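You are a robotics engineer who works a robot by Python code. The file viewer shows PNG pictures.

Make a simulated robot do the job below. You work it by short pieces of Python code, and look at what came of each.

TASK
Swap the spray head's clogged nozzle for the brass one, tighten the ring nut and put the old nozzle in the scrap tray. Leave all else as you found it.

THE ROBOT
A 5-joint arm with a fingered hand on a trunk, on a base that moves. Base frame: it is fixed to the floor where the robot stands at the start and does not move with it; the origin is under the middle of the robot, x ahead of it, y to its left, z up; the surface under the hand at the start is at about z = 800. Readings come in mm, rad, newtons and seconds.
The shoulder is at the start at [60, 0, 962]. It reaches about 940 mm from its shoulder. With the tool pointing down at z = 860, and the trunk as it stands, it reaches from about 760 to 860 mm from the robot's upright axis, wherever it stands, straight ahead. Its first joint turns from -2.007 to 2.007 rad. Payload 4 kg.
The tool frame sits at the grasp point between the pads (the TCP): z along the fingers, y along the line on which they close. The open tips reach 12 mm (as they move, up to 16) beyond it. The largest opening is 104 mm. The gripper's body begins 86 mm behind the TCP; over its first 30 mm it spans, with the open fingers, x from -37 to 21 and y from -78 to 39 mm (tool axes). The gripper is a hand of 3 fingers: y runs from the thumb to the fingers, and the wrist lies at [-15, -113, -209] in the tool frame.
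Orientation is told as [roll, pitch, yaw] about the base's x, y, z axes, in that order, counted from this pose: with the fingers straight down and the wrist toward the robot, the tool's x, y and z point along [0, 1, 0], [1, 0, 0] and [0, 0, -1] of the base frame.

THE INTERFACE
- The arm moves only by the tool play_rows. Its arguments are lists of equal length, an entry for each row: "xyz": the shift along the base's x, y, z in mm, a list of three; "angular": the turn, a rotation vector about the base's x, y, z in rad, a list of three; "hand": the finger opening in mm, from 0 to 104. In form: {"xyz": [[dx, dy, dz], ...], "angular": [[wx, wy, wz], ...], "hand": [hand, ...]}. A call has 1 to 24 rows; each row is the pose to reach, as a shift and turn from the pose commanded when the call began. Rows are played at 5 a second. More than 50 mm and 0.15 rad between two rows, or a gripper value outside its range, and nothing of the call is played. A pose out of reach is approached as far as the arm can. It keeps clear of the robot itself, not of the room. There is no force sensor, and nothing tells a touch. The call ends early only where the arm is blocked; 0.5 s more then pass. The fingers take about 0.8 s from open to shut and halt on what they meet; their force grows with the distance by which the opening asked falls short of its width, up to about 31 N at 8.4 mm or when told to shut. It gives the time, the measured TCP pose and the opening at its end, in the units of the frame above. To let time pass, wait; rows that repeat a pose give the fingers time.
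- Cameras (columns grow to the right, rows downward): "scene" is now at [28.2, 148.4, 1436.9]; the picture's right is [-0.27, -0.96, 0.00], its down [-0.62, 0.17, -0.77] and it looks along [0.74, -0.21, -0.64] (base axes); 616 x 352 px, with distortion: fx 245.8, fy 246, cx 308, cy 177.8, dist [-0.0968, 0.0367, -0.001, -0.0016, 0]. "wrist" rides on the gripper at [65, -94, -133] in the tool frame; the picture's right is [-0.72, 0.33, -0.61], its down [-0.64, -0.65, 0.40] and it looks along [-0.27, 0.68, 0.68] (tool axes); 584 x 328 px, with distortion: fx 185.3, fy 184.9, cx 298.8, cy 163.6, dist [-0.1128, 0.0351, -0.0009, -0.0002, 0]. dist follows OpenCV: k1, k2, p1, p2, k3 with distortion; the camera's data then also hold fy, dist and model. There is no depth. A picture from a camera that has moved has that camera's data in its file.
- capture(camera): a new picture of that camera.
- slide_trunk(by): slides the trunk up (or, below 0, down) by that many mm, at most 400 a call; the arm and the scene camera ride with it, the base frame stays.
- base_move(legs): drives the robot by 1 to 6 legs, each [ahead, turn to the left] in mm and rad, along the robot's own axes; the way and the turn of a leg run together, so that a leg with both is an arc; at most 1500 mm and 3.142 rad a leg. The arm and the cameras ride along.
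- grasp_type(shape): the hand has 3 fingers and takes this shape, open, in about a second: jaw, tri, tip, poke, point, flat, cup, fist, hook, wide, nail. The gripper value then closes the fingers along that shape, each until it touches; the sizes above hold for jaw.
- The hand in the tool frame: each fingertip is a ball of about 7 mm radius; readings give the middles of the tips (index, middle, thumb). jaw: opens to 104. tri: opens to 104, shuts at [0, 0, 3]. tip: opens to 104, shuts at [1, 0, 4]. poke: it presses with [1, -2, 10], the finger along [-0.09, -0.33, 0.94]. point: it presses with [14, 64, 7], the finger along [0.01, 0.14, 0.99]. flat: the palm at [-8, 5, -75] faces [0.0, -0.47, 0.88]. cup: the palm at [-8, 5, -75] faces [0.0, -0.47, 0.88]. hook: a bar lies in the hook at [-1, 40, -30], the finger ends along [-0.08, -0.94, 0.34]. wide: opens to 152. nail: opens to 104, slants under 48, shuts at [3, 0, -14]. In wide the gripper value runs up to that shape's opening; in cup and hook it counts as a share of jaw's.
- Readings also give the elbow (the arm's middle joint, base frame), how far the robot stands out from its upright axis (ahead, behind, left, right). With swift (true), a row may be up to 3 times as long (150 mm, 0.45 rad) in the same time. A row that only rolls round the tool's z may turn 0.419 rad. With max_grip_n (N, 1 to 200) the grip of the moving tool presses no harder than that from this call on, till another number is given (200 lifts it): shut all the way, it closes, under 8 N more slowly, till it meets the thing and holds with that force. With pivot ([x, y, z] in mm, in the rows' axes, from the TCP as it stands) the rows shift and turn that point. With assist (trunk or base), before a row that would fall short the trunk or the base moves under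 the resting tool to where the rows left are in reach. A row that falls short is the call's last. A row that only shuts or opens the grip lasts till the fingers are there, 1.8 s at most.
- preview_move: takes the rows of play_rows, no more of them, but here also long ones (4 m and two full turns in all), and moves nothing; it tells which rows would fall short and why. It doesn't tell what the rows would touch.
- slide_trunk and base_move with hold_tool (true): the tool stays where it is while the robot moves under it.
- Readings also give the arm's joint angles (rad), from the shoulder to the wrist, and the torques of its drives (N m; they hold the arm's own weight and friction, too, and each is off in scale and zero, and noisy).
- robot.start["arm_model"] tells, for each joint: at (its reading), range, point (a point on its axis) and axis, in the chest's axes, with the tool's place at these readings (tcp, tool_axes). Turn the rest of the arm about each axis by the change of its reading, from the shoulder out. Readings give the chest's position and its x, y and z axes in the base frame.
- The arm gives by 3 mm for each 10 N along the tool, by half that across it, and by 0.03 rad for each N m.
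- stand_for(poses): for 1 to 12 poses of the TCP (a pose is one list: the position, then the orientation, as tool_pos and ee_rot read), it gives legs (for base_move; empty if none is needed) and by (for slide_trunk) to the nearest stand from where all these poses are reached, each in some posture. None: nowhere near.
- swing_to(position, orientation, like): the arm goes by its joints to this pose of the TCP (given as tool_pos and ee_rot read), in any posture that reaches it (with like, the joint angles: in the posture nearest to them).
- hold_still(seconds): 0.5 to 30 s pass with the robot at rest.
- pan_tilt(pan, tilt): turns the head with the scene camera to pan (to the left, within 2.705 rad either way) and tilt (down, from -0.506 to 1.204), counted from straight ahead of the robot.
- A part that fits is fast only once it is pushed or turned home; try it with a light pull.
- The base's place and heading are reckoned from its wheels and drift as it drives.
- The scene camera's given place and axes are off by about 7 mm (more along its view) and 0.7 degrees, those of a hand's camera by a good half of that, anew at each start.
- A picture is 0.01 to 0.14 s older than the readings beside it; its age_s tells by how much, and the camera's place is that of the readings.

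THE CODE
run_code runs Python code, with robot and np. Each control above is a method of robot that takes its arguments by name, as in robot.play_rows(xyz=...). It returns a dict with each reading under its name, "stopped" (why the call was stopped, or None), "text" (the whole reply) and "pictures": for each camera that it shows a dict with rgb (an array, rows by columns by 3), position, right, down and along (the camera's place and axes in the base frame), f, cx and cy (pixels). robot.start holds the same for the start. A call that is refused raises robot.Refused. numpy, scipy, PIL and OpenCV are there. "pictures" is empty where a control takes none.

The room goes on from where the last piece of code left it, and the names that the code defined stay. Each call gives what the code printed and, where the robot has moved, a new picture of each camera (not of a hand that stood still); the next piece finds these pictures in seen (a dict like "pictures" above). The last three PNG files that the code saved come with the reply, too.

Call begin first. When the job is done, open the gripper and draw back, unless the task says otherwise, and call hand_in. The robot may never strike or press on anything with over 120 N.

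Request:
begin()

```text
The code runs in /workdir/runs/start0.
time: 0.0
tool_pos: [550.1, 5.8, 1068.2]
ee_rot: [-0.008, -0.001, -0.007]
width: 103.5
shape: jaw
fingertips: [[5.6, 58.0, 3.0], [-11.4, 57.8, 4.0], [0.3, -59.4, 2.3]]
joint angles: [0.019, -0.047, 0.0, 1.796, 0.0, 0.749, -0.016]
joint torques: [-0.05, -9.39, 0.72, -8.02, -0.09, -0.59, -0.07]
elbow: [80.5, -1.1, 1302.2]
trunk travel left (down, up): [-475.0, 515.0]
robot x, y, heading: [1.7, -0.5, 0.001]
stands out: [626.0, 286.0, 326.0, 326.0]
chest position: [-0.0, 0.1, 962.3]
chest axes: [[1.0, 0.0, 0.0], [0.0, 1.0, -0.0001], [0.0, 0.0001, 1.0]]
head pan, tilt: [-0.271, 0.695]
at 0 s; pictures: scene, wrist
```

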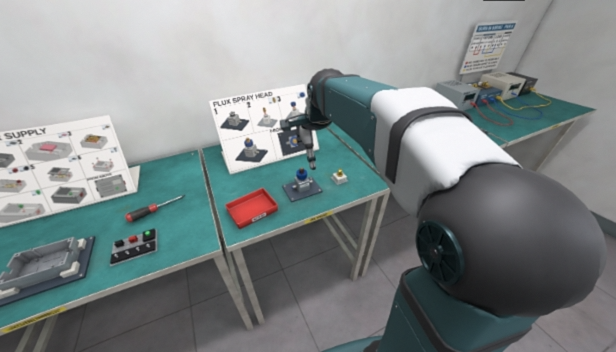

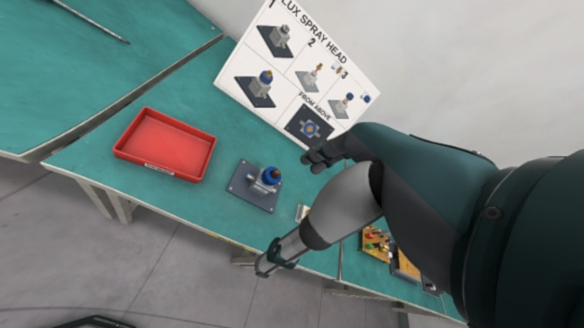

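```python
import cv2, numpy as np
from PIL import Image
s=robot.start
print(s.keys())
for k,v in s.items():
    if k not in('pictures','text'): print(k,v)
for c,p in s['pictures'].items():
    print(c,{k:v for k,v in p.items() if k!='rgb'})
def crop(p,box,sc,name):
    im=Image.fromarray(p['rgb'] if isinstance(p,dict) else p).crop(box)
    im=im.resize((int(im.width*sc),int(im.height*sc)),Image.LANCZOS); im.save(name)
crop(s['pictures']['scene'],(195,70,405,250),5,'a.png')
crop(s['pictures']['wrist'],(190,0,400,230),5,'b.png')
```

```text
dict_keys(['stopped', 'text', 'time', 'tool_pos', 'ee_rot', 'width', 'shape', 'fingertips', 'joint angles', 'joint torques', 'elbow', 'trunk travel left (down, up)', 'robot x, y, heading', 'stands out', 'chest position', 'chest axes', 'head pan, tilt', 'pictures', 'arm_model'])
stopped None
time 0.0
tool_pos [550.1, 5.8, 1068.2]
ee_rot [-0.008, -0.001, -0.007]
width 103.5
shape jaw
fingertips [[5.6, 58.0, 3.0], [-11.4, 57.8, 4.0], [0.3, -59.4, 2.3]]
joint angles [0.019, -0.047, 0.0, 1.796, 0.0, 0.749, -0.016]
joint torques [-0.05, -9.39, 0.72, -8.02, -0.09, -0.59, -0.07]
elbow [80.5, -1.1, 1302.2]
trunk travel left (down, up) [-475.0, 515.0]
robot x, y, heading [1.7, -0.5, 0.001]
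stands out [626.0, 286.0, 326.0, 326.0]
chest position [-0.0, 0.1, 962.3]
chest axes [[1.0, 0.0, 0.0], [0.0, 1.0, -0.0001], [0.0, 0.0001, 1.0]]
head pan, tilt [-0.271, 0.695]
arm_model {'at': [0.01868, -0.048, 0.0, 1.79542, 0.0, 0.74822, -0.01536], 'range': [[-1.95477, 1.95477], [-0.31416, 2.70526], [0.0, 0.0], [0.03491, 2.56563], [0.0, 0.0], [-2.00713, 2.00713], [-3.00197, 3.00197]], 'point': [[60.0, -0.1, -99.9], [60.0, -0.1, 0.1], [55.1, 0.0, 101.8], [81.0, -0.5, 340.8], [199.3, -2.7, 357.7], [436.7, -7.1, 315.3], [478.8, -7.9, 259.4]], 'axis': [[0.0, 0.0001, -1.0], [0.0187, 0.9998, 0.0001], [0.0, 0.0, 0.0], [0.0187, 0.9998, 0.0001], [0.0, 0.0, 0.0], [0.0187, 0.9998, 0.0001], [0.6018, -0.0112, -0.7986]], 'slides': [False, False, False, False, False, False, False], 'tcp': [550.2, 5.3, 106.0], 'tool_axes': [[0.0064, 0.9999, -0.0091], [1.0, -0.0064, 0.0], [0.0, -0.0091, -1.0]]}
scene {'position': array([  28.2,  148.4, 1436.9]), 'right': array([-2.679e-01, -9.634e-01,  1.000e-04]), 'down': array([-0.6162,  0.1713, -0.7688]), 'along': array([ 0.7406, -0.206 , -0.6395]), 'f': 245.8, 'cx': 308.0, 'cy': 177.8, 'fy': 246.0, 'dist': array([-0.0968,  0.0367, -0.001 , -0.0016,  0.    ]), 'model': 'radial', 'age_s': 0.037}
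wrist {'position': array([ 455.4,   73.2, 1200.1]), 'right': array([ 0.3208, -0.7158,  0.6203]), 'down': array([-0.6576, -0.6397, -0.398 ]), 'along': array([ 0.6817, -0.2802, -0.6758]), 'f': 185.3, 'cx': 298.8, 'cy': 163.6, 'fy': 184.9, 'dist': array([-0.1128,  0.0351, -0.0009, -0.0002,  0.    ]), 'model': 'radial', 'age_s': 0.038}
at 0 s; pictures: a.png, b.png
```

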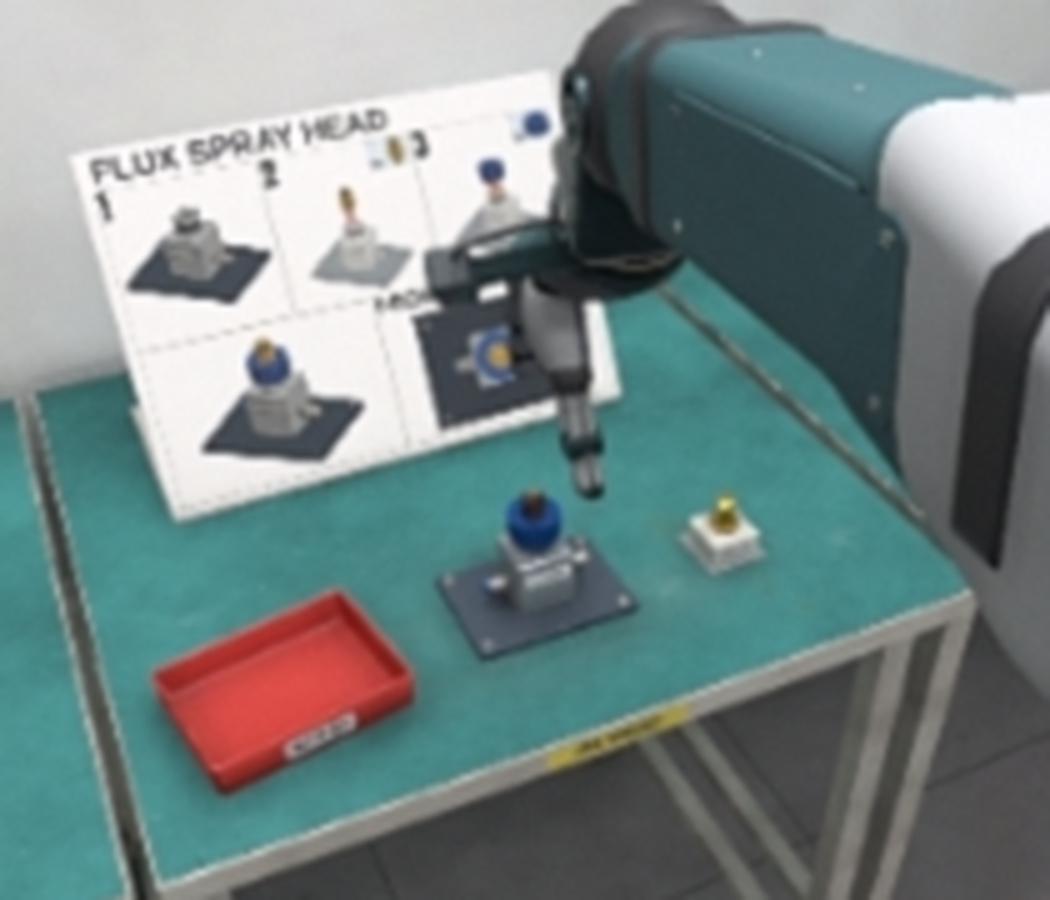

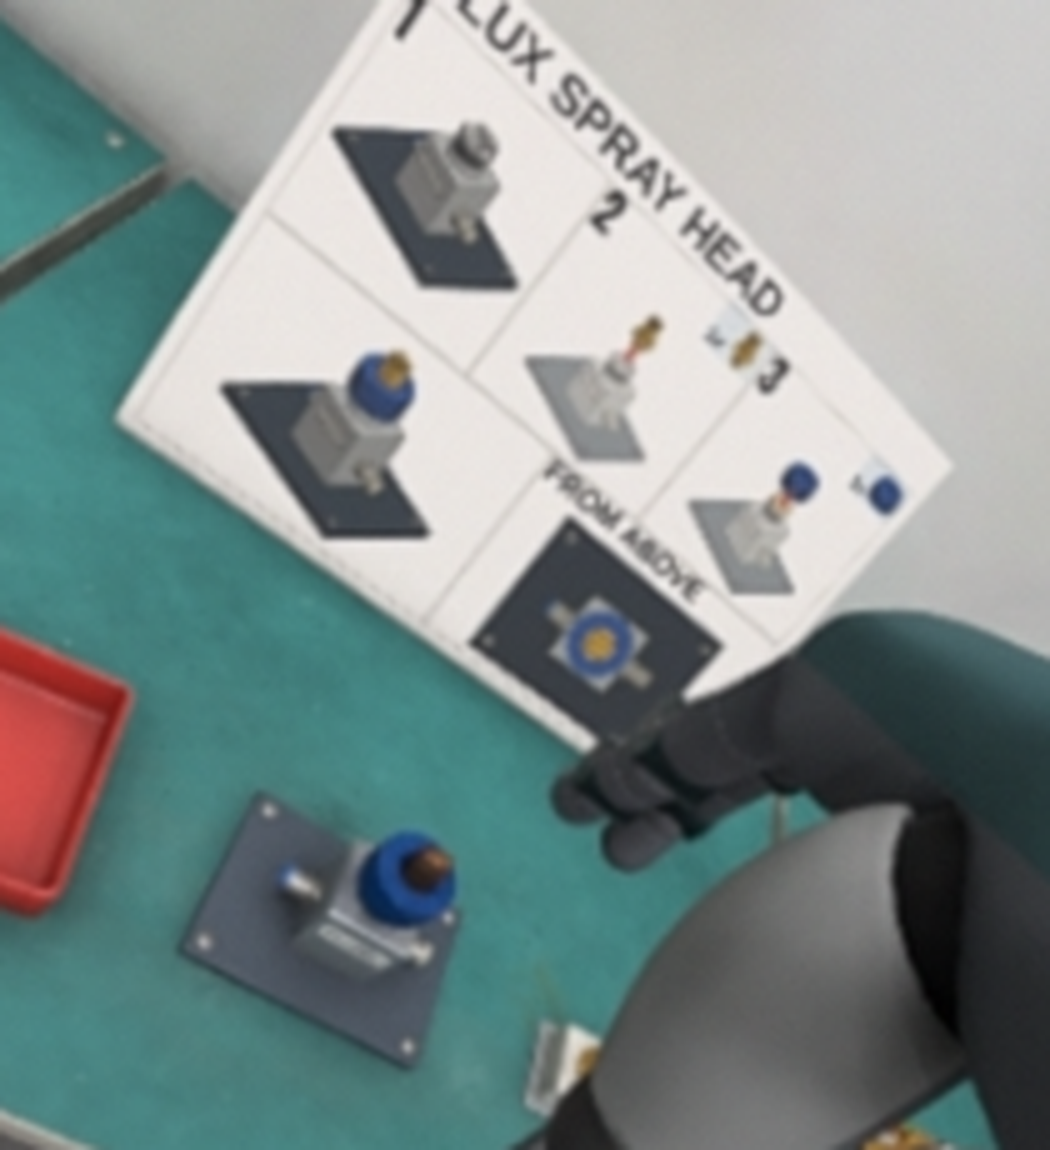

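```python
import time
from scipy.spatial.transform import Rotation as Rot
np.set_printoptions(precision=3,suppress=True,linewidth=160)
def Kd(p): return np.array([[p['f'],0,p['cx']],[0,p['fy'],p['cy']],[0,0,1.]]),np.array(p['dist'],float)
def Rc(p):
    M=np.array([p['right'],p['down'],p['along']]).T
    u,_,v=np.linalg.svd(M); return u@v
def ray(p,uv):
    K,d=Kd(p)
    xy=cv2.undistortPointsIter(np.array([[uv]],float),K,d,None,None,(3,100,1e-10))[0,0]
    v=Rc(p)@np.array([xy[0],xy[1],1.]); return np.array(p['position'],float),v/np.linalg.norm(v)
def proj(p,X):
    K,d=Kd(p); X=np.atleast_2d(np.array(X,float))
    Xc=(X-p['position'])@Rc(p)
    return cv2.projectPoints(Xc,np.zeros(3),np.zeros(3),K,d)[0][:,0]
def onz(p,uv,z):
    o,v=ray(p,uv); return o+v*(z-o[2])/v[2]
def tri(obs):
    A=np.zeros((3,3));b=np.zeros(3)
    for p,uv in obs:
        o,v=ray(p,uv);M=np.eye(3)-np.outer(v,v);A+=M;b+=M@o
    X=np.linalg.solve(A,b)
    return X,[np.round(proj(p,X)[0]-uv,1) for p,uv in obs]
S=s['pictures']['scene'];W=s['pictures']['wrist']
sc=lambda x,y:(195+x/5-.5,70+y/5-.5)
wr=lambda x,y:(190+x/5-.5,y/5-.5)
for n,a,b in [('tip',(533,495),(436,860)),('scrFL',(489,644),(204,941)),('scrFR',(624,601),(407,1046)),('scrBL',(449,580),(269,810)),('trayBR',(338,592),(130,688)),('placBL',(178,520),(117,418))]:
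    print(n,tri([(S,sc(*a)),(W,wr(*b))]))
for n,a in [('brass',(725,515)),('tableFR',(972,592)),('tableFL',(160,885)),('trayFL',(225,790)),('trayFR',(412,700))]:
    print(n,onz(S,sc(*a),800),onz(S,sc(*a),830))
```

```text
tip (array([678.053,  -7.497, 922.576]), [array([-0.1,  0. ]), array([0.1, 0.1])])
scrFL (array([637.863,  36.159, 829.563]), [array([-0.,  0.]), array([0., 0.])])
scrFR (array([658.585, -69.395, 825.835]), [array([-0.2,  0.1]), array([0.3, 0.1])])
scrBL (array([709.717,  49.563, 831.424]), [array([0.2, 0. ]), array([-0.2, -0.2])])
trayBR (array([706.432, 131.044, 841.376]), [array([0.3, 0.1]), array([-0.2, -0.5])])
placBL (array([852.412, 245.08 , 818.983]), [array([0.2, 0.2]), array([ 0.1, -0.5])])
brass [ 763.845 -192.525  800.   ] [ 729.194 -176.466  830.   ]
tableFR [ 621.648 -344.668  800.   ] [ 593.695 -321.443  830.   ]
tableFL [514.916 272.584 800.   ] [491.991 266.734 830.   ]
trayFL [579.961 228.496 800.   ] [553.971 224.724 830.   ]
trayFR [627.206  95.255 800.   ] [598.991  97.758 830.   ]
at 0 s; pictures: none, as the robot has not moved
```

```python
am=s['arm_model']
R0=np.array([[0,1,0],[1,0,0],[0,0,-1.]]).T
def rotm(e): return Rot.from_euler('xyz',e).as_matrix()@R0
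def eul(R): return Rot.from_matrix(R@R0.T).as_euler('xyz')
TA=np.array(am['tool_axes']).T; u,_,v=np.linalg.svd(TA); TA=u@v
def fk(q):
    R=np.eye(3);t=np.zeros(3)
    for i in [0,1,3,5,6]:
        a=np.array(am['axis'][i]);a/=np.linalg.norm(a);p=np.array(am['point'][i])
        Ri=Rot.from_rotvec(a*(q[i]-am['at'][i])).as_matrix()
        t=t+R@(p-Ri@p);R=R@Ri
    return R@np.array(am['tcp'])+t,R@TA
print(fk(s['joint angles']),rotm(s['ee_rot']))
print('roll axis in tool',TA.T@np.array(am['axis'][6]),'wrist pt',TA.T@(np.array(am['point'][5])-am['tcp']),TA.T@(np.array(am['point'][6])-am['tcp']))
for d in ([0,0,-50],[100,0,-50],[140,0,-150],[140,0,-100],[250,0,-150]):
    r=robot.preview_move(xyz=[d],angular=[[0,0,0]],hand=[100]);print(d,r['text'])
r=robot.preview_move(xyz=[[0,0,0]],angular=[[0,0,0.5]],hand=[100]);print(r)
```

```text
(array([550.   ,   5.124, 105.144]), array([[ 0.006,  1.   , -0.002],
       [ 1.   , -0.006, -0.009],
       [-0.009, -0.002, -1.   ]])) [[ 0.007  1.     0.001]
 [ 1.    -0.007 -0.008]
 [-0.008  0.001 -1.   ]]
roll axis in tool [-0.     0.602  0.799] wrist pt [ -15.03  -113.412 -209.175] [ -15.052  -71.31  -153.271]
[0, 0, -50] every row is in reach
fingertips at the last pose, as now bent (base frame): [[608.0, 11.0, 1015.0], [609.0, -6.0, 1014.0], [491.0, 6.0, 1016.0]]
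[100, 0, -50] every row is in reach
fingertips at the last pose, as now bent (base frame): [[708.0, 11.0, 1015.0], [709.0, -6.0, 1014.0], [591.0, 6.0, 1016.0]]
[140, 0, -150] every row is in reach
fingertips at the last pose, as now bent (base frame): [[748.0, 11.0, 915.0], [749.0, -6.0, 914.0], [631.0, 6.0, 916.0]]
[140, 0, -100] every row is in reach
fingertips at the last pose, as now bent (base frame): [[748.0, 11.0, 965.0], [749.0, -6.0, 964.0], [631.0, 6.0, 966.0]]
[250, 0, -150] every row is in reach
fingertips at the last pose, as now bent (base frame): [[858.0, 11.0, 915.0], [859.0, -6.0, 914.0], [741.0, 6.0, 916.0]]
{'stopped': None, 'text': "would fall short: row 1 (row 1: the arm can't take that pose from this posture; short by 1.0 mm and 0.489 rad; no clear posture reaches the last pose from here; with assist the robot looks for a place from which the rows are in reach)\nfingertips at the last pose, as now bent (base frame): [[598.0, 38.0, 1065.0], [607.0, 24.0, 1064.0], [498.0, -23.0, 1066.0]]", 'would fall short': "row 1 (row 1: the arm can't take that pose from this posture; short by 1.0 mm and 0.489 rad; no clear posture reaches the last pose from here; with assist the robot looks for a place from which the rows are in reach)", 'fingertips at the last pose, as now bent (base frame)': [[598.0, 38.0, 1065.0], [607.0, 24.0, 1064.0], [498.0, -23.0, 1066.0]], 'pictures': {}}
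at 0 s; pictures: scene, wrist
```

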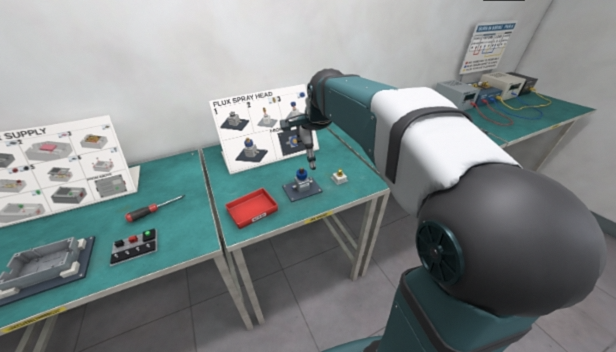

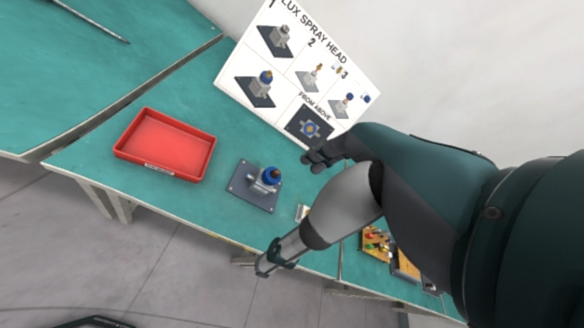

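```python
AX=np.array([0,0.602,0.799]);AX/=np.linalg.norm(AX)
A0=np.arctan2(AX[1],AX[2]); WP=np.array([-15.04,-113.4,-209.2])
Rz=lambda a:Rot.from_rotvec([0,0,a]).as_matrix()
Ry=lambda a:Rot.from_rotvec([0,a,0]).as_matrix()
Rx=lambda a:Rot.from_rotvec([a,0,0]).as_matrix()
D=np.deg2rad
last=s
def j1():
    c=np.array(last['chest position']);ax=np.array(last['chest axes']);return c+60*ax[0]
def pose(P,al,ro,off=(0,0,0)):
    # al: angle of roll axis from straight down (forward +), ro: wrist roll; tool point off is put at P
    P=np.array(P,float);off=np.array(off,float)
    Rl=Ry(-(al-A0))@R0@Rot.from_rotvec(AX*ro).as_matrix()
    w=Rl@(WP-off); d=P-j1()
    yaw=np.arctan2(d[1],d[0])+np.arcsin(w[1]/np.hypot(d[0],d[1]))
    R=Rz(yaw)@Rl
    return P-R@off,R
LOG=[]
def upd(r):
    global last
    if 'tool_pos' in r: last=r
    return r
def meas(r=None):
    r=r or last
    return np.array(r['tool_pos']),rotm(r['ee_rot'])
def st(r=None):
    r=r or last
    print('t',r['time'],'stop',r['stopped'],'pos',r['tool_pos'],'rot',r['ee_rot'],'w',r['width'],'q',r['joint angles'],'chestz',r['chest position'][2])
def swing(P,al,ro,off=(0,0,0)):
    global CMD,PAR
    p,R=pose(P,al,ro,off)
    r=upd(robot.swing_to(position=p.tolist(),orientation=eul(R).tolist()))
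    CMD=(p,R);PAR=(np.array(P,float),al,ro,np.array(off,float));return r
PICS=[]
def cap(c='wrist'):
    r=robot.capture(camera=c);upd(r);p=r['pictures'][c];p['T']=meas();p['cam']=c;p['tips']=last.get('fingertips');p['q']=last['joint angles'];PICS.append(p);return p
print(pose(s['tool_pos'],A0,-0.016)[1],rotm(s['ee_rot']))
r=swing([600,-20,1000],A0,0);st();print(CMD[0],eul(CMD[1]))
p=cap();print(len(PICS))
crop(p,(150,30,450,270),4,'a.png')
print(r['text'])
```

```text
[[ 0.005  1.    -0.   ]
 [ 1.    -0.005 -0.01 ]
 [-0.01  -0.    -1.   ]] [[ 0.007  1.     0.001]
 [ 1.    -0.007 -0.008]
 [-0.008  0.001 -1.   ]]
t 1.0 stop None pos [600.4, -20.5, 999.6] rot [0.002, 0.002, -0.068] w 103.5 q [0.065, 0.129, 0.0, 1.787, 0.0, 0.581, 0.003] chestz 962.4
[ 600.  -20. 1000.] [ 0.     0.    -0.065]
1
time: 1.0
tool_pos: [600.4, -20.5, 999.6]
ee_rot: [0.002, 0.002, -0.068]
width: 103.5
shape: jaw
fingertips: [[5.6, 58.0, 3.0], [-11.4, 57.8, 4.0], [0.3, -59.4, 2.3]]
joint angles: [0.065, 0.129, 0.0, 1.787, 0.0, 0.581, 0.003]
joint torques: [0.36, -12.65, 0.9, -7.68, -0.1, -0.63, -0.13]
elbow: [141.1, -3.3, 1293.2]
trunk travel left (down, up): [-475.0, 515.0]
robot x, y, heading: [1.7, -0.5, 0.001]
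stands out: [676.0, 286.0, 326.0, 326.0]
chest position: [-0.1, 0.1, 962.4]
chest axes: [[1.0, 0.0, 0.0001], [0.0, 1.0, -0.0001], [-0.0001, 0.0001, 1.0]]
head pan, tilt: [-0.271, 0.695]
at 1 s; pictures: scene, wrist, a.png
```

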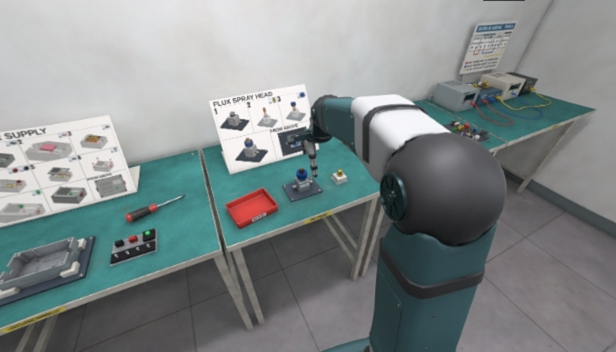

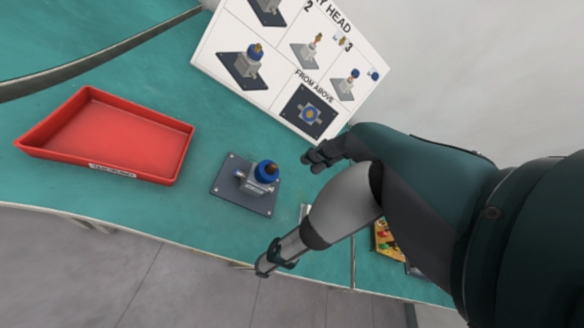

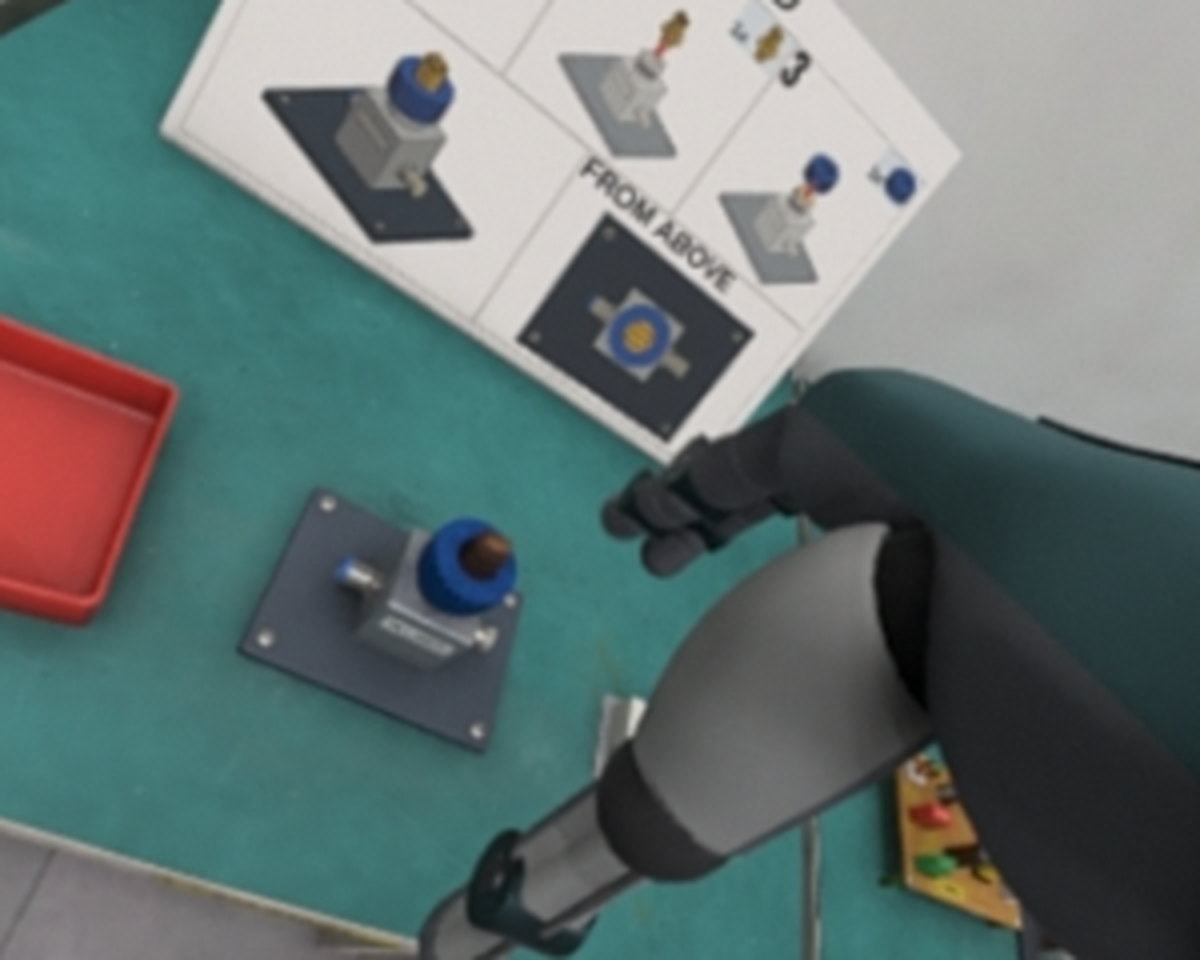

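```python
HAND=104
def play(poses,hands=None,**kw):
    global CMD,HAND
    if hands is None: hands=[HAND]*len(poses)
    if np.isscalar(hands): hands=[hands]*len(poses)
    r=None
    for i in range(0,len(poses),24):
        ps=poses[i:i+24];hs=[float(h) for h in hands[i:i+24]]
        xyz=[(p-CMD[0]).tolist() for p,R in ps];ang=[Rot.from_matrix(R@CMD[1].T).as_rotvec().tolist() for p,R in ps]
        r=upd(robot.play_rows(xyz=xyz,angular=ang,hand=hs,**kw))
        CMD=ps[-1];HAND=hs[-1]
        if r['stopped'] or 'short' in r['text']:
            print('!!',r['text']);raise RuntimeError('stopped')
    return r
def go(P=None,al=None,ro=None,off=None,hand=None,step=25,astep=0.1,n=None,**kw):
    global PAR
    P0,al0,ro0,off0=PAR
    off=off0 if off is None else np.array(off,float)
    P0=CMD[0]+CMD[1]@off
    P=P0 if P is None else np.array(P,float)
    al=al0 if al is None else al; ro=ro0 if ro is None else ro
    p1,R1=pose(P,al,ro,off)
    if n is None: n=max(1,int(np.ceil(max(np.linalg.norm(p1-CMD[0])/step,(abs(al-al0)+abs(ro-ro0))/astep))))
    ps=[pose(P0+(P-P0)*t,al0+(al-al0)*t,ro0+(ro-ro0)*t,off) for t in np.arange(1,n+1)/n]
    r=play(ps,hand,**kw);PAR=(P,al,ro,off);return r
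def err():
    p,R=meas();return p-CMD[0],Rot.from_matrix(R@CMD[1].T).as_rotvec()
go([640,-130,990]);st();print(err());p=cap();crop(p,(100,40,400,280),4,'a.png')
go([720,-200,990]);st();print(err());p=cap();crop(p,(50,60,350,300),4,'b.png')
go([740,-80,1000]);st();print(err());p=cap();crop(p,(50,88,350,328),4,'c.png')
```

```text
t 2.5 stop None pos [638.6, -129.7, 989.0] rot [0.001, -0.003, -0.246] w 103.5 q [0.246, 0.284, 0.0, 1.616, 0.0, 0.595, 0.002] chestz 962.3
(array([-1.4,  0.3, -1. ]), array([ 0.   , -0.003, -0.   ]))
t 3.9 stop None pos [719.6, -200.4, 990.7] rot [-0.001, 0.005, -0.315] w 103.5 q [0.316, 0.592, 0.0, 1.15, 0.0, 0.761, 0.0] chestz 962.3
(array([-0.4, -0.4,  0.7]), array([0.001, 0.005, 0.001]))
t 5.3 stop None pos [739.8, -82.4, 1000.2] rot [-0.001, 0.0, -0.138] w 103.5 q [0.141, 0.571, 0.0, 1.155, 0.0, 0.77, -0.003] chestz 962.3
(array([-0.2, -2.4,  0.2]), array([-0.001,  0.   ,  0.001]))
at 5 s; pictures: scene, wrist, a.png, b.png, c.png
```

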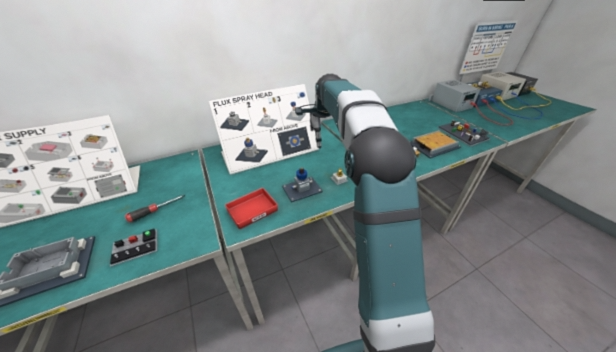

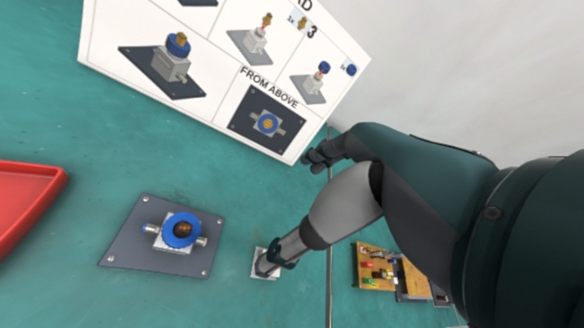

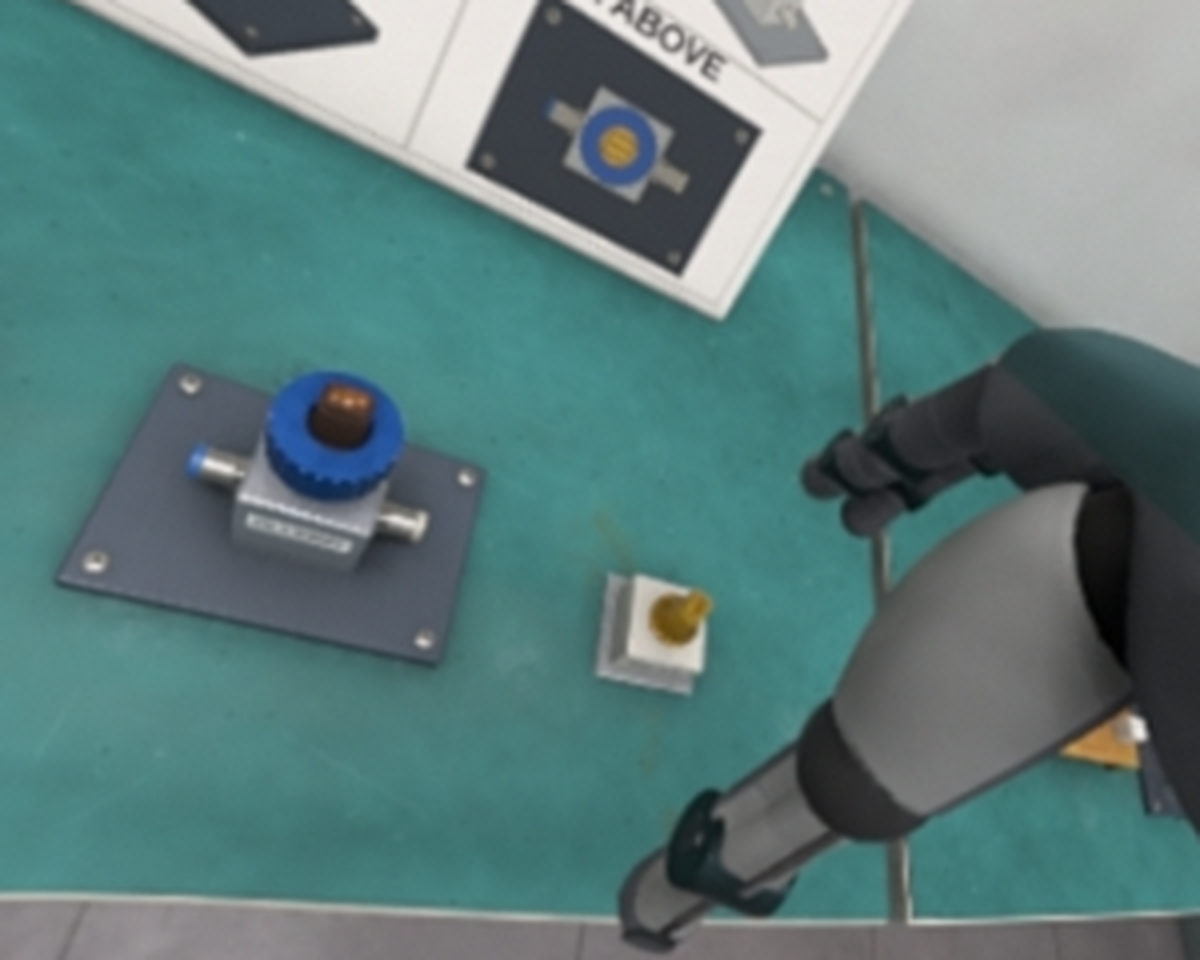

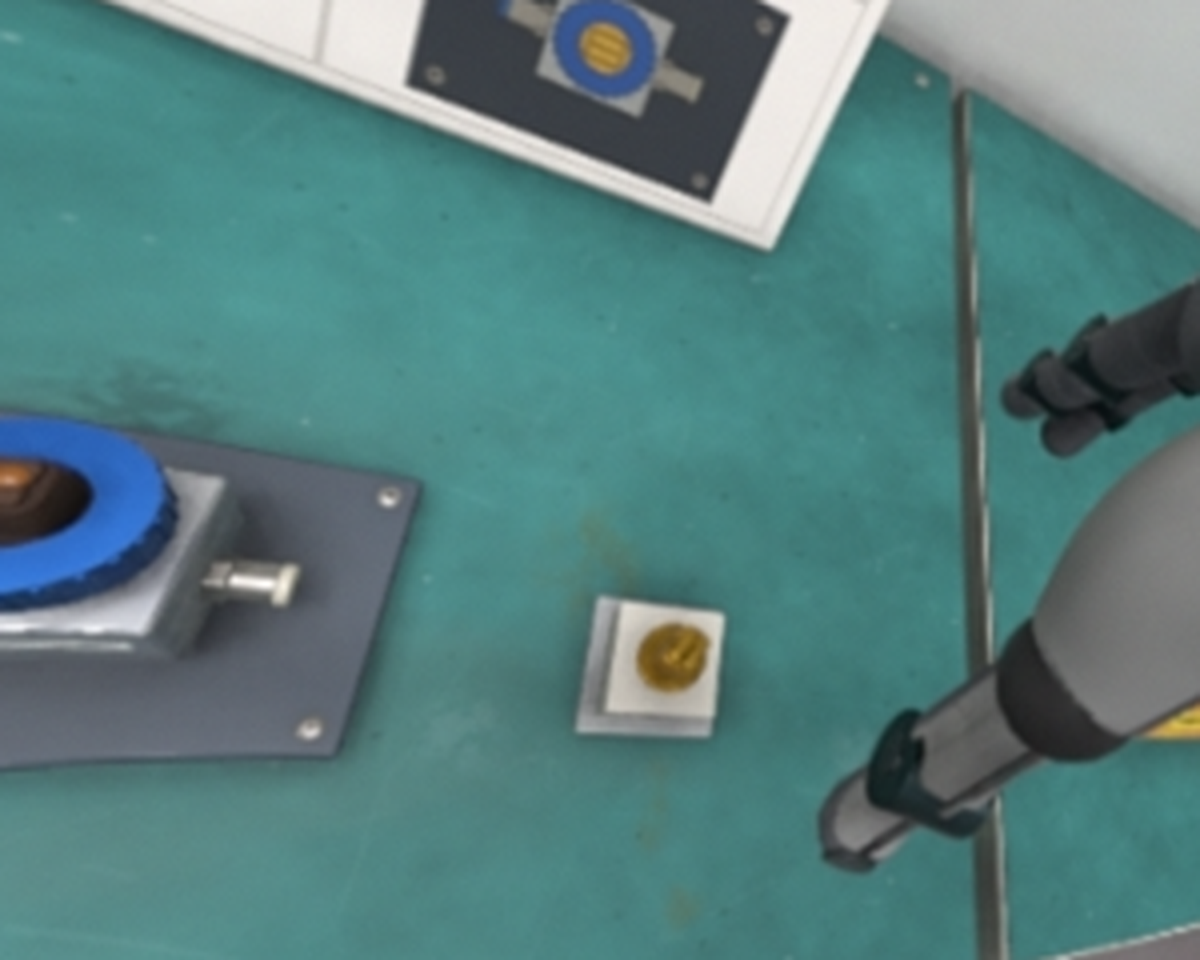

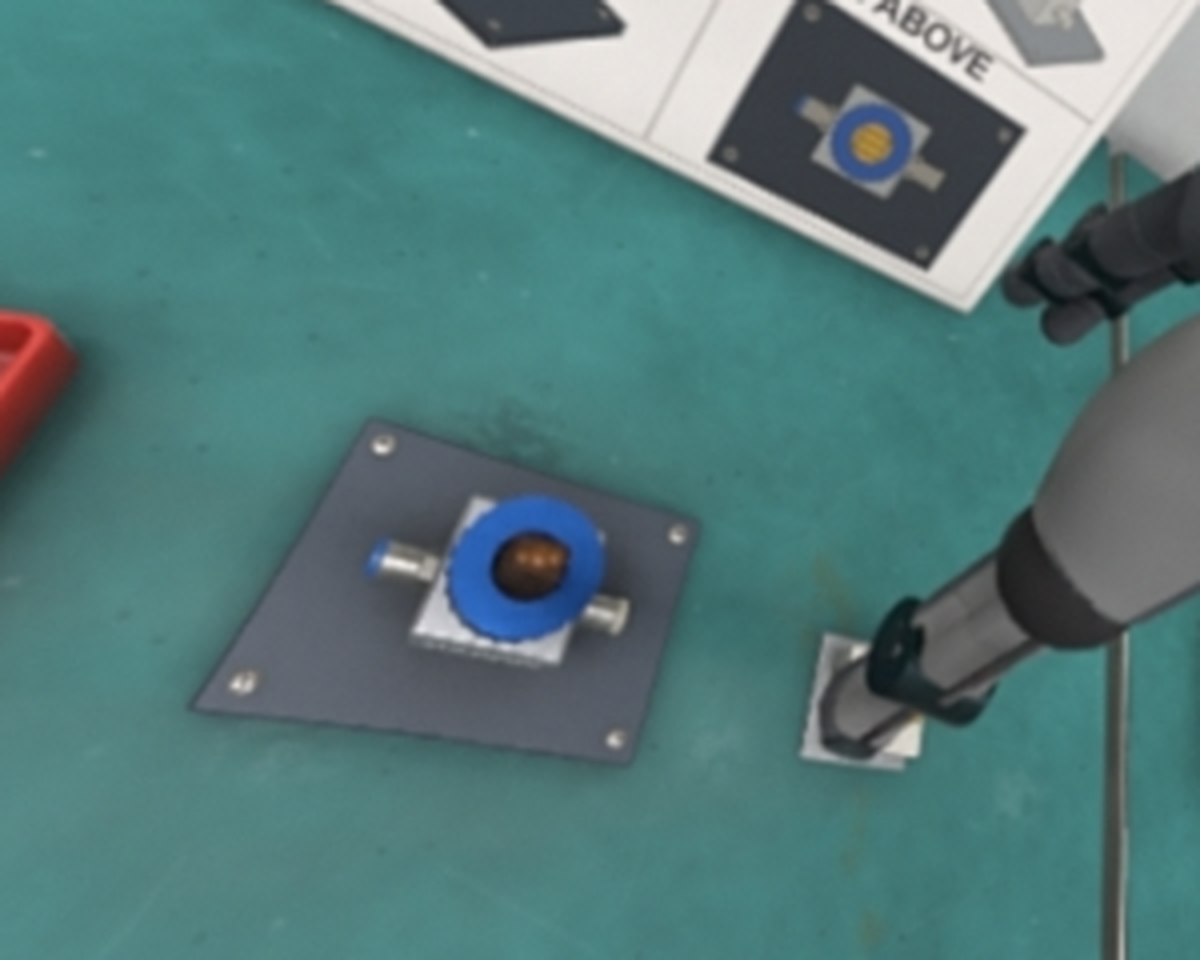

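```python
def cv_(box,sc): return lambda x,y:(box[0]+x/sc-.5,box[1]+y/sc-.5)
f0=cv_((150,30),4);f1=cv_((100,40),4);f2=cv_((50,60),4);f3=cv_((50,88),4)
P_=PICS
pts={'scrFL':[(0,f0(265,637)),(1,f1(95,561)),(3,f3(243,682))],
'scrFR':[(0,f0(478,731)),(1,f1(424,638)),(2,f2(310,728)),(3,f3(616,739))],
'scrBL':[(0,f0(328,503)),(1,f1(190,383)),(3,f3(383,444))],
'scrBR':[(0,f0(511,601)),(1,f1(466,477)),(2,f2(389,496)),(3,f3(678,533))],
'tip':[(0,f0(492,545)),(1,f1(348,395)),(3,f3(540,553))],
'nuttop':[(0,f0(474,558)),(1,f1(335,424)),(3,f3(526,565))],
'brasstip':[(1,f1(701,603)),(2,f2(684,652))],
'brassflange':[(1,f1(676,619)),(2,f2(672,657))],
'holdFL':[(1,f1(597,675)),(2,f2(577,731)),(3,f3(801,757))],
'holdTopBL':[(1,f1(636,576)),(2,f2(620,602))],
'holdTopFL':[(1,f1(627,657)),(2,f2(607,712))],
'holdTopFR':[(1,f1(703,671)),(2,f2(719,715))],
'placBR':[(0,f0(668,464)),(1,f1(721,320)),(2,f2(771,249)),(3,f3(968,312))],
'bodyFL':[(1,f1(241,495)),(3,f3(413,634))],
'bodyFR':[(1,f1(371,532)),(2,f2(146,635)),(3,f3(561,660))],
}
X={}
for n,o in pts.items():
    X[n],e=tri([(P_[i],uv) for i,uv in o]);print(n,X[n],np.array(e).tolist())
```

```text
scrFL [650.48   33.507 807.201] [[0.2, 0.5], [-0.5, -0.2], [0.1, -0.5]]
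scrFR [669.556 -77.296 806.709] [[0.1, 0.3], [0.1, 0.2], [-0.3, -0.6], [-0.1, -0.1]]
scrBL [727.797  47.003 806.977] [[0.0, 0.4], [-0.2, -0.3], [0.1, -0.2]]
scrBR [747.217 -63.704 805.864] [[-0.1, 0.1], [0.0, -0.1], [0.1, -0.4], [-0.0, 0.3]]
tip [700.989 -14.767 894.839] [[0.5, 0.1], [-0.3, 0.6], [-0.4, -0.7]]
nuttop [698.924 -14.198 881.005] [[0.2, 0.6], [-0.1, -0.5], [-0.2, -0.4]]
brasstip [ 712.345 -171.251  856.749] [[0.2, 0.2], [-0.2, -0.3]]
brassflange [ 716.262 -174.972  826.222] [[0.1, 0.1], [-0.1, -0.1]]
holdFL [ 686.813 -155.363  797.792] [[-0.2, 0.2], [-0.1, -0.2], [0.2, 0.1]]
holdTopBL [ 731.814 -151.624  819.69 ] [[-0.1, -0.1], [0.1, 0.2]]
holdTopFL [ 693.143 -160.421  816.577] [[0.1, 0.1], [-0.1, -0.1]]
holdTopFR [ 702.308 -201.435  814.815] [[0.2, 0.3], [-0.3, -0.4]]
placBR [ 974.319 -164.808  775.176] [[3.3, 3.7], [-2.0, -0.5], [-0.1, -0.9], [-2.2, -2.8]]
bodyFL [673.783   0.523 854.497] [[-0.3, -0.0], [0.3, -0.0]]
bodyFR [681.729 -40.571 851.983] [[-0.1, 0.4], [0.2, -1.4], [-0.1, 0.6]]
at 5 s; pictures: none, as the robot has not moved
```

```python
def sheet(ps,name,cols=2,sc=1.0):
    ims=[p['rgb'] if isinstance(p,dict) else p for p in ps]
    h,w=ims[0].shape[:2];rows=(len(ims)+cols-1)//cols
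    o=np.zeros((rows*h,cols*w,3),np.uint8)
    for i,im in enumerate(ims): o[i//cols*h:i//cols*h+h,i%cols*w:i%cols*w+w]=im
    Image.fromarray(o).resize((int(o.shape[1]*sc),int(o.shape[0]*sc)),Image.LANCZOS).save(name)
n0=len(PICS)
for P,al,ro in [([740,-80,1010],D(10),0),([720,-60,1010],D(5),D(40)),([700,-20,1010],D(5),D(80)),([700,-60,1010],D(5),D(-40)),([680,-80,1010],D(5),D(-85)),([700,-60,990],D(40),D(-40)),([720,-60,990],D(55),D(0)),([720,-40,990],D(45),D(40))]:
    go(P,al,ro);robot.hold_still(seconds=0.5);p=cap();st();print(err())
sheet(PICS[n0:],'a.png')
```

```text
!! time: 6.5
tool_pos: [739.1, -80.0, 1005.7]
ee_rot: [-0.002, 0.312, -0.136]
width: 103.5
shape: jaw
fingertips: [[5.6, 58.0, 3.0], [-11.4, 57.8, 4.0], [0.3, -59.4, 2.3]]
joint angles: [0.14, 1.033, 0.0, 0.25, 0.0, 1.525, -0.003]
joint torques: [-0.27, -23.73, 0.77, -6.75, -0.1, -0.22, -0.08]
elbow: [367.3, -43.5, 1106.1]
out of reach, approached as far as the arm can: row 4 (row 4: the arm is stretched; short by 2.0 mm and 0.07 rad)
joints allow a turn about the tool's z of: [0.0, 0.0]
trunk travel left (down, up): [-475.0, 515.0]
robot x, y, heading: [1.7, -0.5, 0.001]
stands out: [823.0, 286.0, 326.0, 326.0]
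chest position: [-0.2, 0.1, 962.6]
chest axes: [[1.0, 0.0, 0.0002], [0.0, 1.0, -0.0001], [-0.0002, 0.0001, 1.0]]
head pan, tilt: [-0.271, 0.695]
Traceback (most recent call last):
  File "code7", line 10, in <module>
    go(P,al,ro);robot.hold_still(seconds=0.5);p=cap();st();print(err())
    ~~^^^^^^^^^
  File "code5", line 26, in go
    r=play(ps,hand,**kw);PAR=(P,al,ro,off);return r
  File "code5", line 14, in play
    print('!!',r['text']);raise RuntimeError('stopped')
                          ^^^^^^^^^^^^^^^^^^^^^^^^^^^^^
RuntimeError: stopped
at 7 s; pictures: scene, wrist
```

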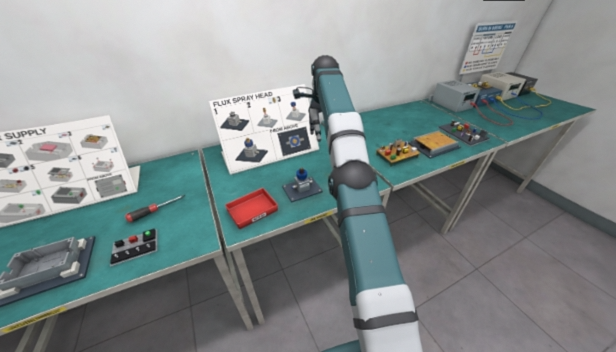

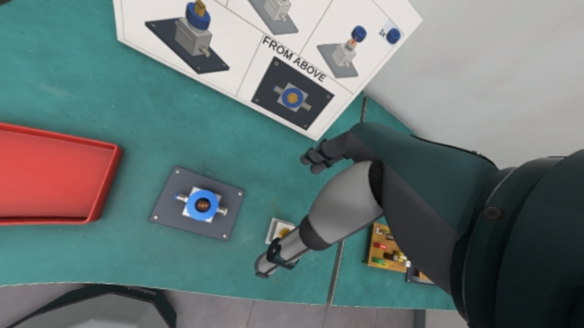

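```python
swing([700,-80,1010],A0,0);st();print(err())
def prev(poses):
    xyz=[(p-CMD[0]).tolist() for p,R in poses];ang=[Rot.from_matrix(R@CMD[1].T).as_rotvec().tolist() for p,R in poses]
    return robot.preview_move(xyz=xyz,angular=ang,hand=[HAND]*len(poses))['text']
for P,al,ro in [([699,-14,870],A0,0),([699,-14,870],D(47),D(43)),([699,-14,870],D(47),D(-43)),([714,-174,835],A0,0),([660,-100,810],A0,0),([660,170,820],A0,0),([699,-14,880],0,0)]:
    print(P,al,ro,prev([pose(P,al,ro)]))
```

```text
t 8.6 stop None pos [699.6, -80.9, 1009.6] rot [0.001, 0.0, -0.151] w 103.5 q [0.148, 0.433, 0.0, 1.34, 0.0, 0.724, 0.0] chestz 960.9
(array([-0.4, -0.9, -0.4]), array([ 0.001, -0.   , -0.003]))
[699, -14, 870] 0.6457002256000763 0 every row is in reach
fingertips at the last pose, as now bent (base frame): [[757.0, -11.0, 867.0], [757.0, -28.0, 866.0], [640.0, -11.0, 868.0]]
[699, -14, 870] 0.8203047484373349 0.7504915783575618 every row is in reach
fingertips at the last pose, as now bent (base frame): [[749.0, -44.0, 871.0], [741.0, -56.0, 862.0], [653.0, 23.0, 867.0]]
[699, -14, 870] 0.8203047484373349 -0.7504915783575618 every row is in reach
fingertips at the last pose, as now bent (base frame): [[746.0, 21.0, 865.0], [755.0, 8.0, 873.0], [650.0, -47.0, 867.0]]
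[714, -174, 835] 0.6457002256000763 0 every row is in reach
fingertips at the last pose, as now bent (base frame): [[771.0, -184.0, 832.0], [768.0, -201.0, 831.0], [657.0, -158.0, 833.0]]
[660, -100, 810] 0.6457002256000763 0 every row is in reach
fingertips at the last pose, as now bent (base frame): [[718.0, -105.0, 807.0], [716.0, -122.0, 806.0], [602.0, -89.0, 808.0]]
[660, 170, 820] 0.6457002256000763 0 every row is in reach
fingertips at the last pose, as now bent (base frame): [[715.0, 190.0, 817.0], [720.0, 174.0, 816.0], [603.0, 155.0, 818.0]]
[699, -14, 880] 0 0 every row is in reach
fingertips at the last pose, as now bent (base frame): [[744.0, -10.0, 843.0], [743.0, -27.0, 841.0], [651.0, -12.0, 914.0]]
at 9 s; pictures: scene, wrist
```

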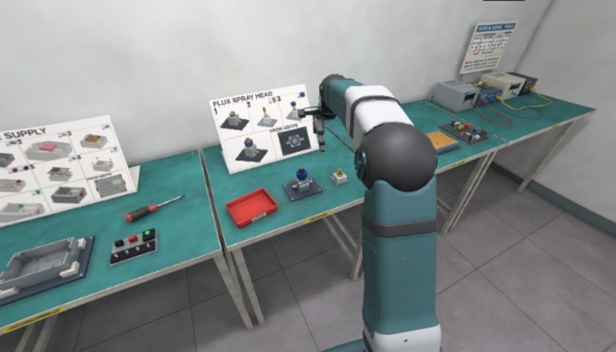

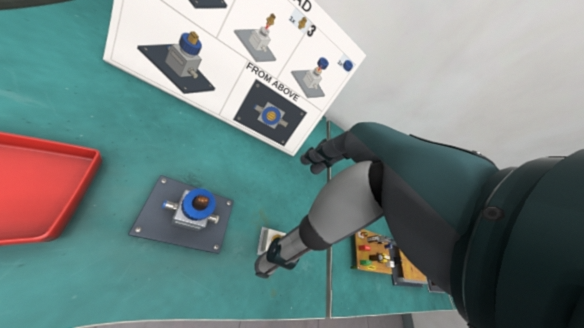

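```python
def reach(p,R):
    return np.linalg.norm(p+R@WP-j1())
n0=len(PICS)
L=[([690,-80,980],D(22),0),([680,-60,980],D(20),D(40)),([660,-20,990],D(20),D(80)),([680,-60,980],D(20),D(-40)),([660,-80,990],D(20),D(-80)),([700,-60,970],D(45),D(-40)),([720,-60,970],D(55),D(0)),([720,-40,970],D(45),D(40))]
for P,al,ro in L:
    p,R=pose(P,al,ro);print(reach(p,R),(p+R@np.array([65,-94,-133])),p+R@np.array([0,59,3]),p+R@np.array([0,-60,2]))
for P,al,ro in L:
    go(P,al,ro);robot.hold_still(seconds=0.5);p=cap();st();print(err())
sheet(PICS[n0:],'a.png')
```

```text
631.0532701255476 [ 643.897   -7.345 1132.793] [745.591 -88.351 961.836] [632.175 -71.313 993.593]
609.4793680949347 [ 674.288  -11.995 1148.561] [720.7   -95.636 956.259] [638.105 -21.707 999.556]
567.0531934455422 [ 665.866  -14.124 1165.16 ] [676.047 -66.353 957.077] [ 644.844   30.035 1019.509]
629.5427186352443 [ 593.012   -0.097 1119.981] [727.704 -34.492 956.259] [630.53  -87.826 999.556]
601.2511072171034 [ 546.6    -54.87  1121.373] [683.791 -37.104 957.077] [ 636.453 -126.677 1019.509]
540.9364619994287 [ 562.412    3.493 1058.251] [753.389 -34.81  967.748] [646.762 -87.656 967.792]
519.444958831347 [ 597.616   19.239 1067.434] [776.678 -66.403 985.383] [663.913 -53.664 949.553]
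539.7081239918507 [ 642.817   15.534 1117.339] [767.788 -74.659 967.748] [672.818  -2.946 967.792]
t 9.7 stop None pos [688.3, -80.5, 978.7] rot [-0.003, 0.26, -0.149] w 103.5 q [0.15, 0.6, 0.0, 1.101, 0.0, 1.056, -0.003] chestz 960.9
(array([-1.7, -0.5, -1.3]), array([-0.003, -0.001,  0.001]))
t 12.3 stop None pos [678.8, -59.5, 980.7] rot [0.236, 0.363, -0.731] w 103.5 q [0.152, 0.522, 0.0, 1.236, 0.0, 1.035, 0.698] chestz 960.9
(array([-1.2,  0.5,  0.7]), array([-0.002,  0.   ,  0.002]))
t 14.6 stop None pos [659.4, -19.1, 989.2] rot [0.403, 0.545, -1.26] w 103.5 q [0.096, 0.37, 0.0, 1.463, 0.0, 0.96, 1.395] chestz 960.9
(array([-0.6,  0.9, -0.8]), array([-0.   ,  0.002,  0.003]))
t 19.7 stop None pos [679.4, -60.5, 979.1] rot [-0.236, 0.363, 0.506] w 103.5 q [0.079, 0.592, 0.0, 1.108, 0.0, 1.094, -0.7] chestz 960.9
(array([-0.6, -0.5, -0.9]), array([ 0.002, -0.   ,  0.001]))
t 22.0 stop None pos [660.1, -80.3, 989.8] rot [-0.408, 0.544, 1.089] w 103.5 q [0.079, 0.471, 0.0, 1.286, 0.0, 1.033, -1.4] chestz 960.9
(array([ 0.1, -0.3, -0.2]), array([-0.001, -0.003,  0.002]))
t 25.3 stop None pos [699.2, -61.1, 969.8] rot [-0.47, -0.007, 0.463] w 103.5 q [0.077, 0.377, 0.0, 1.585, 0.0, 0.394, -0.696] chestz 960.9
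(array([-0.8, -1.1, -0.2]), array([ 0.002,  0.001, -0.001]))
t 27.8 stop None pos [720.4, -59.8, 969.9] rot [-0.005, -0.311, -0.108] w 103.5 q [0.113, 0.374, 0.0, 1.674, 0.0, 0.138, -0.005] chestz 960.9
(array([ 0.4,  0.2, -0.1]), array([-0.004,  0.004,  0.003]))
t 30.6 stop None pos [720.8, -40.0, 970.4] rot [0.473, -0.008, -0.65] w 103.5 q [0.112, 0.401, 0.0, 1.587, 0.0, 0.367, 0.696] chestz 960.9
(array([0.8, 0. , 0.4]), array([ 0.   , -0.001,  0.   ]))
at 31 s; pictures: scene, wrist, a.png
```

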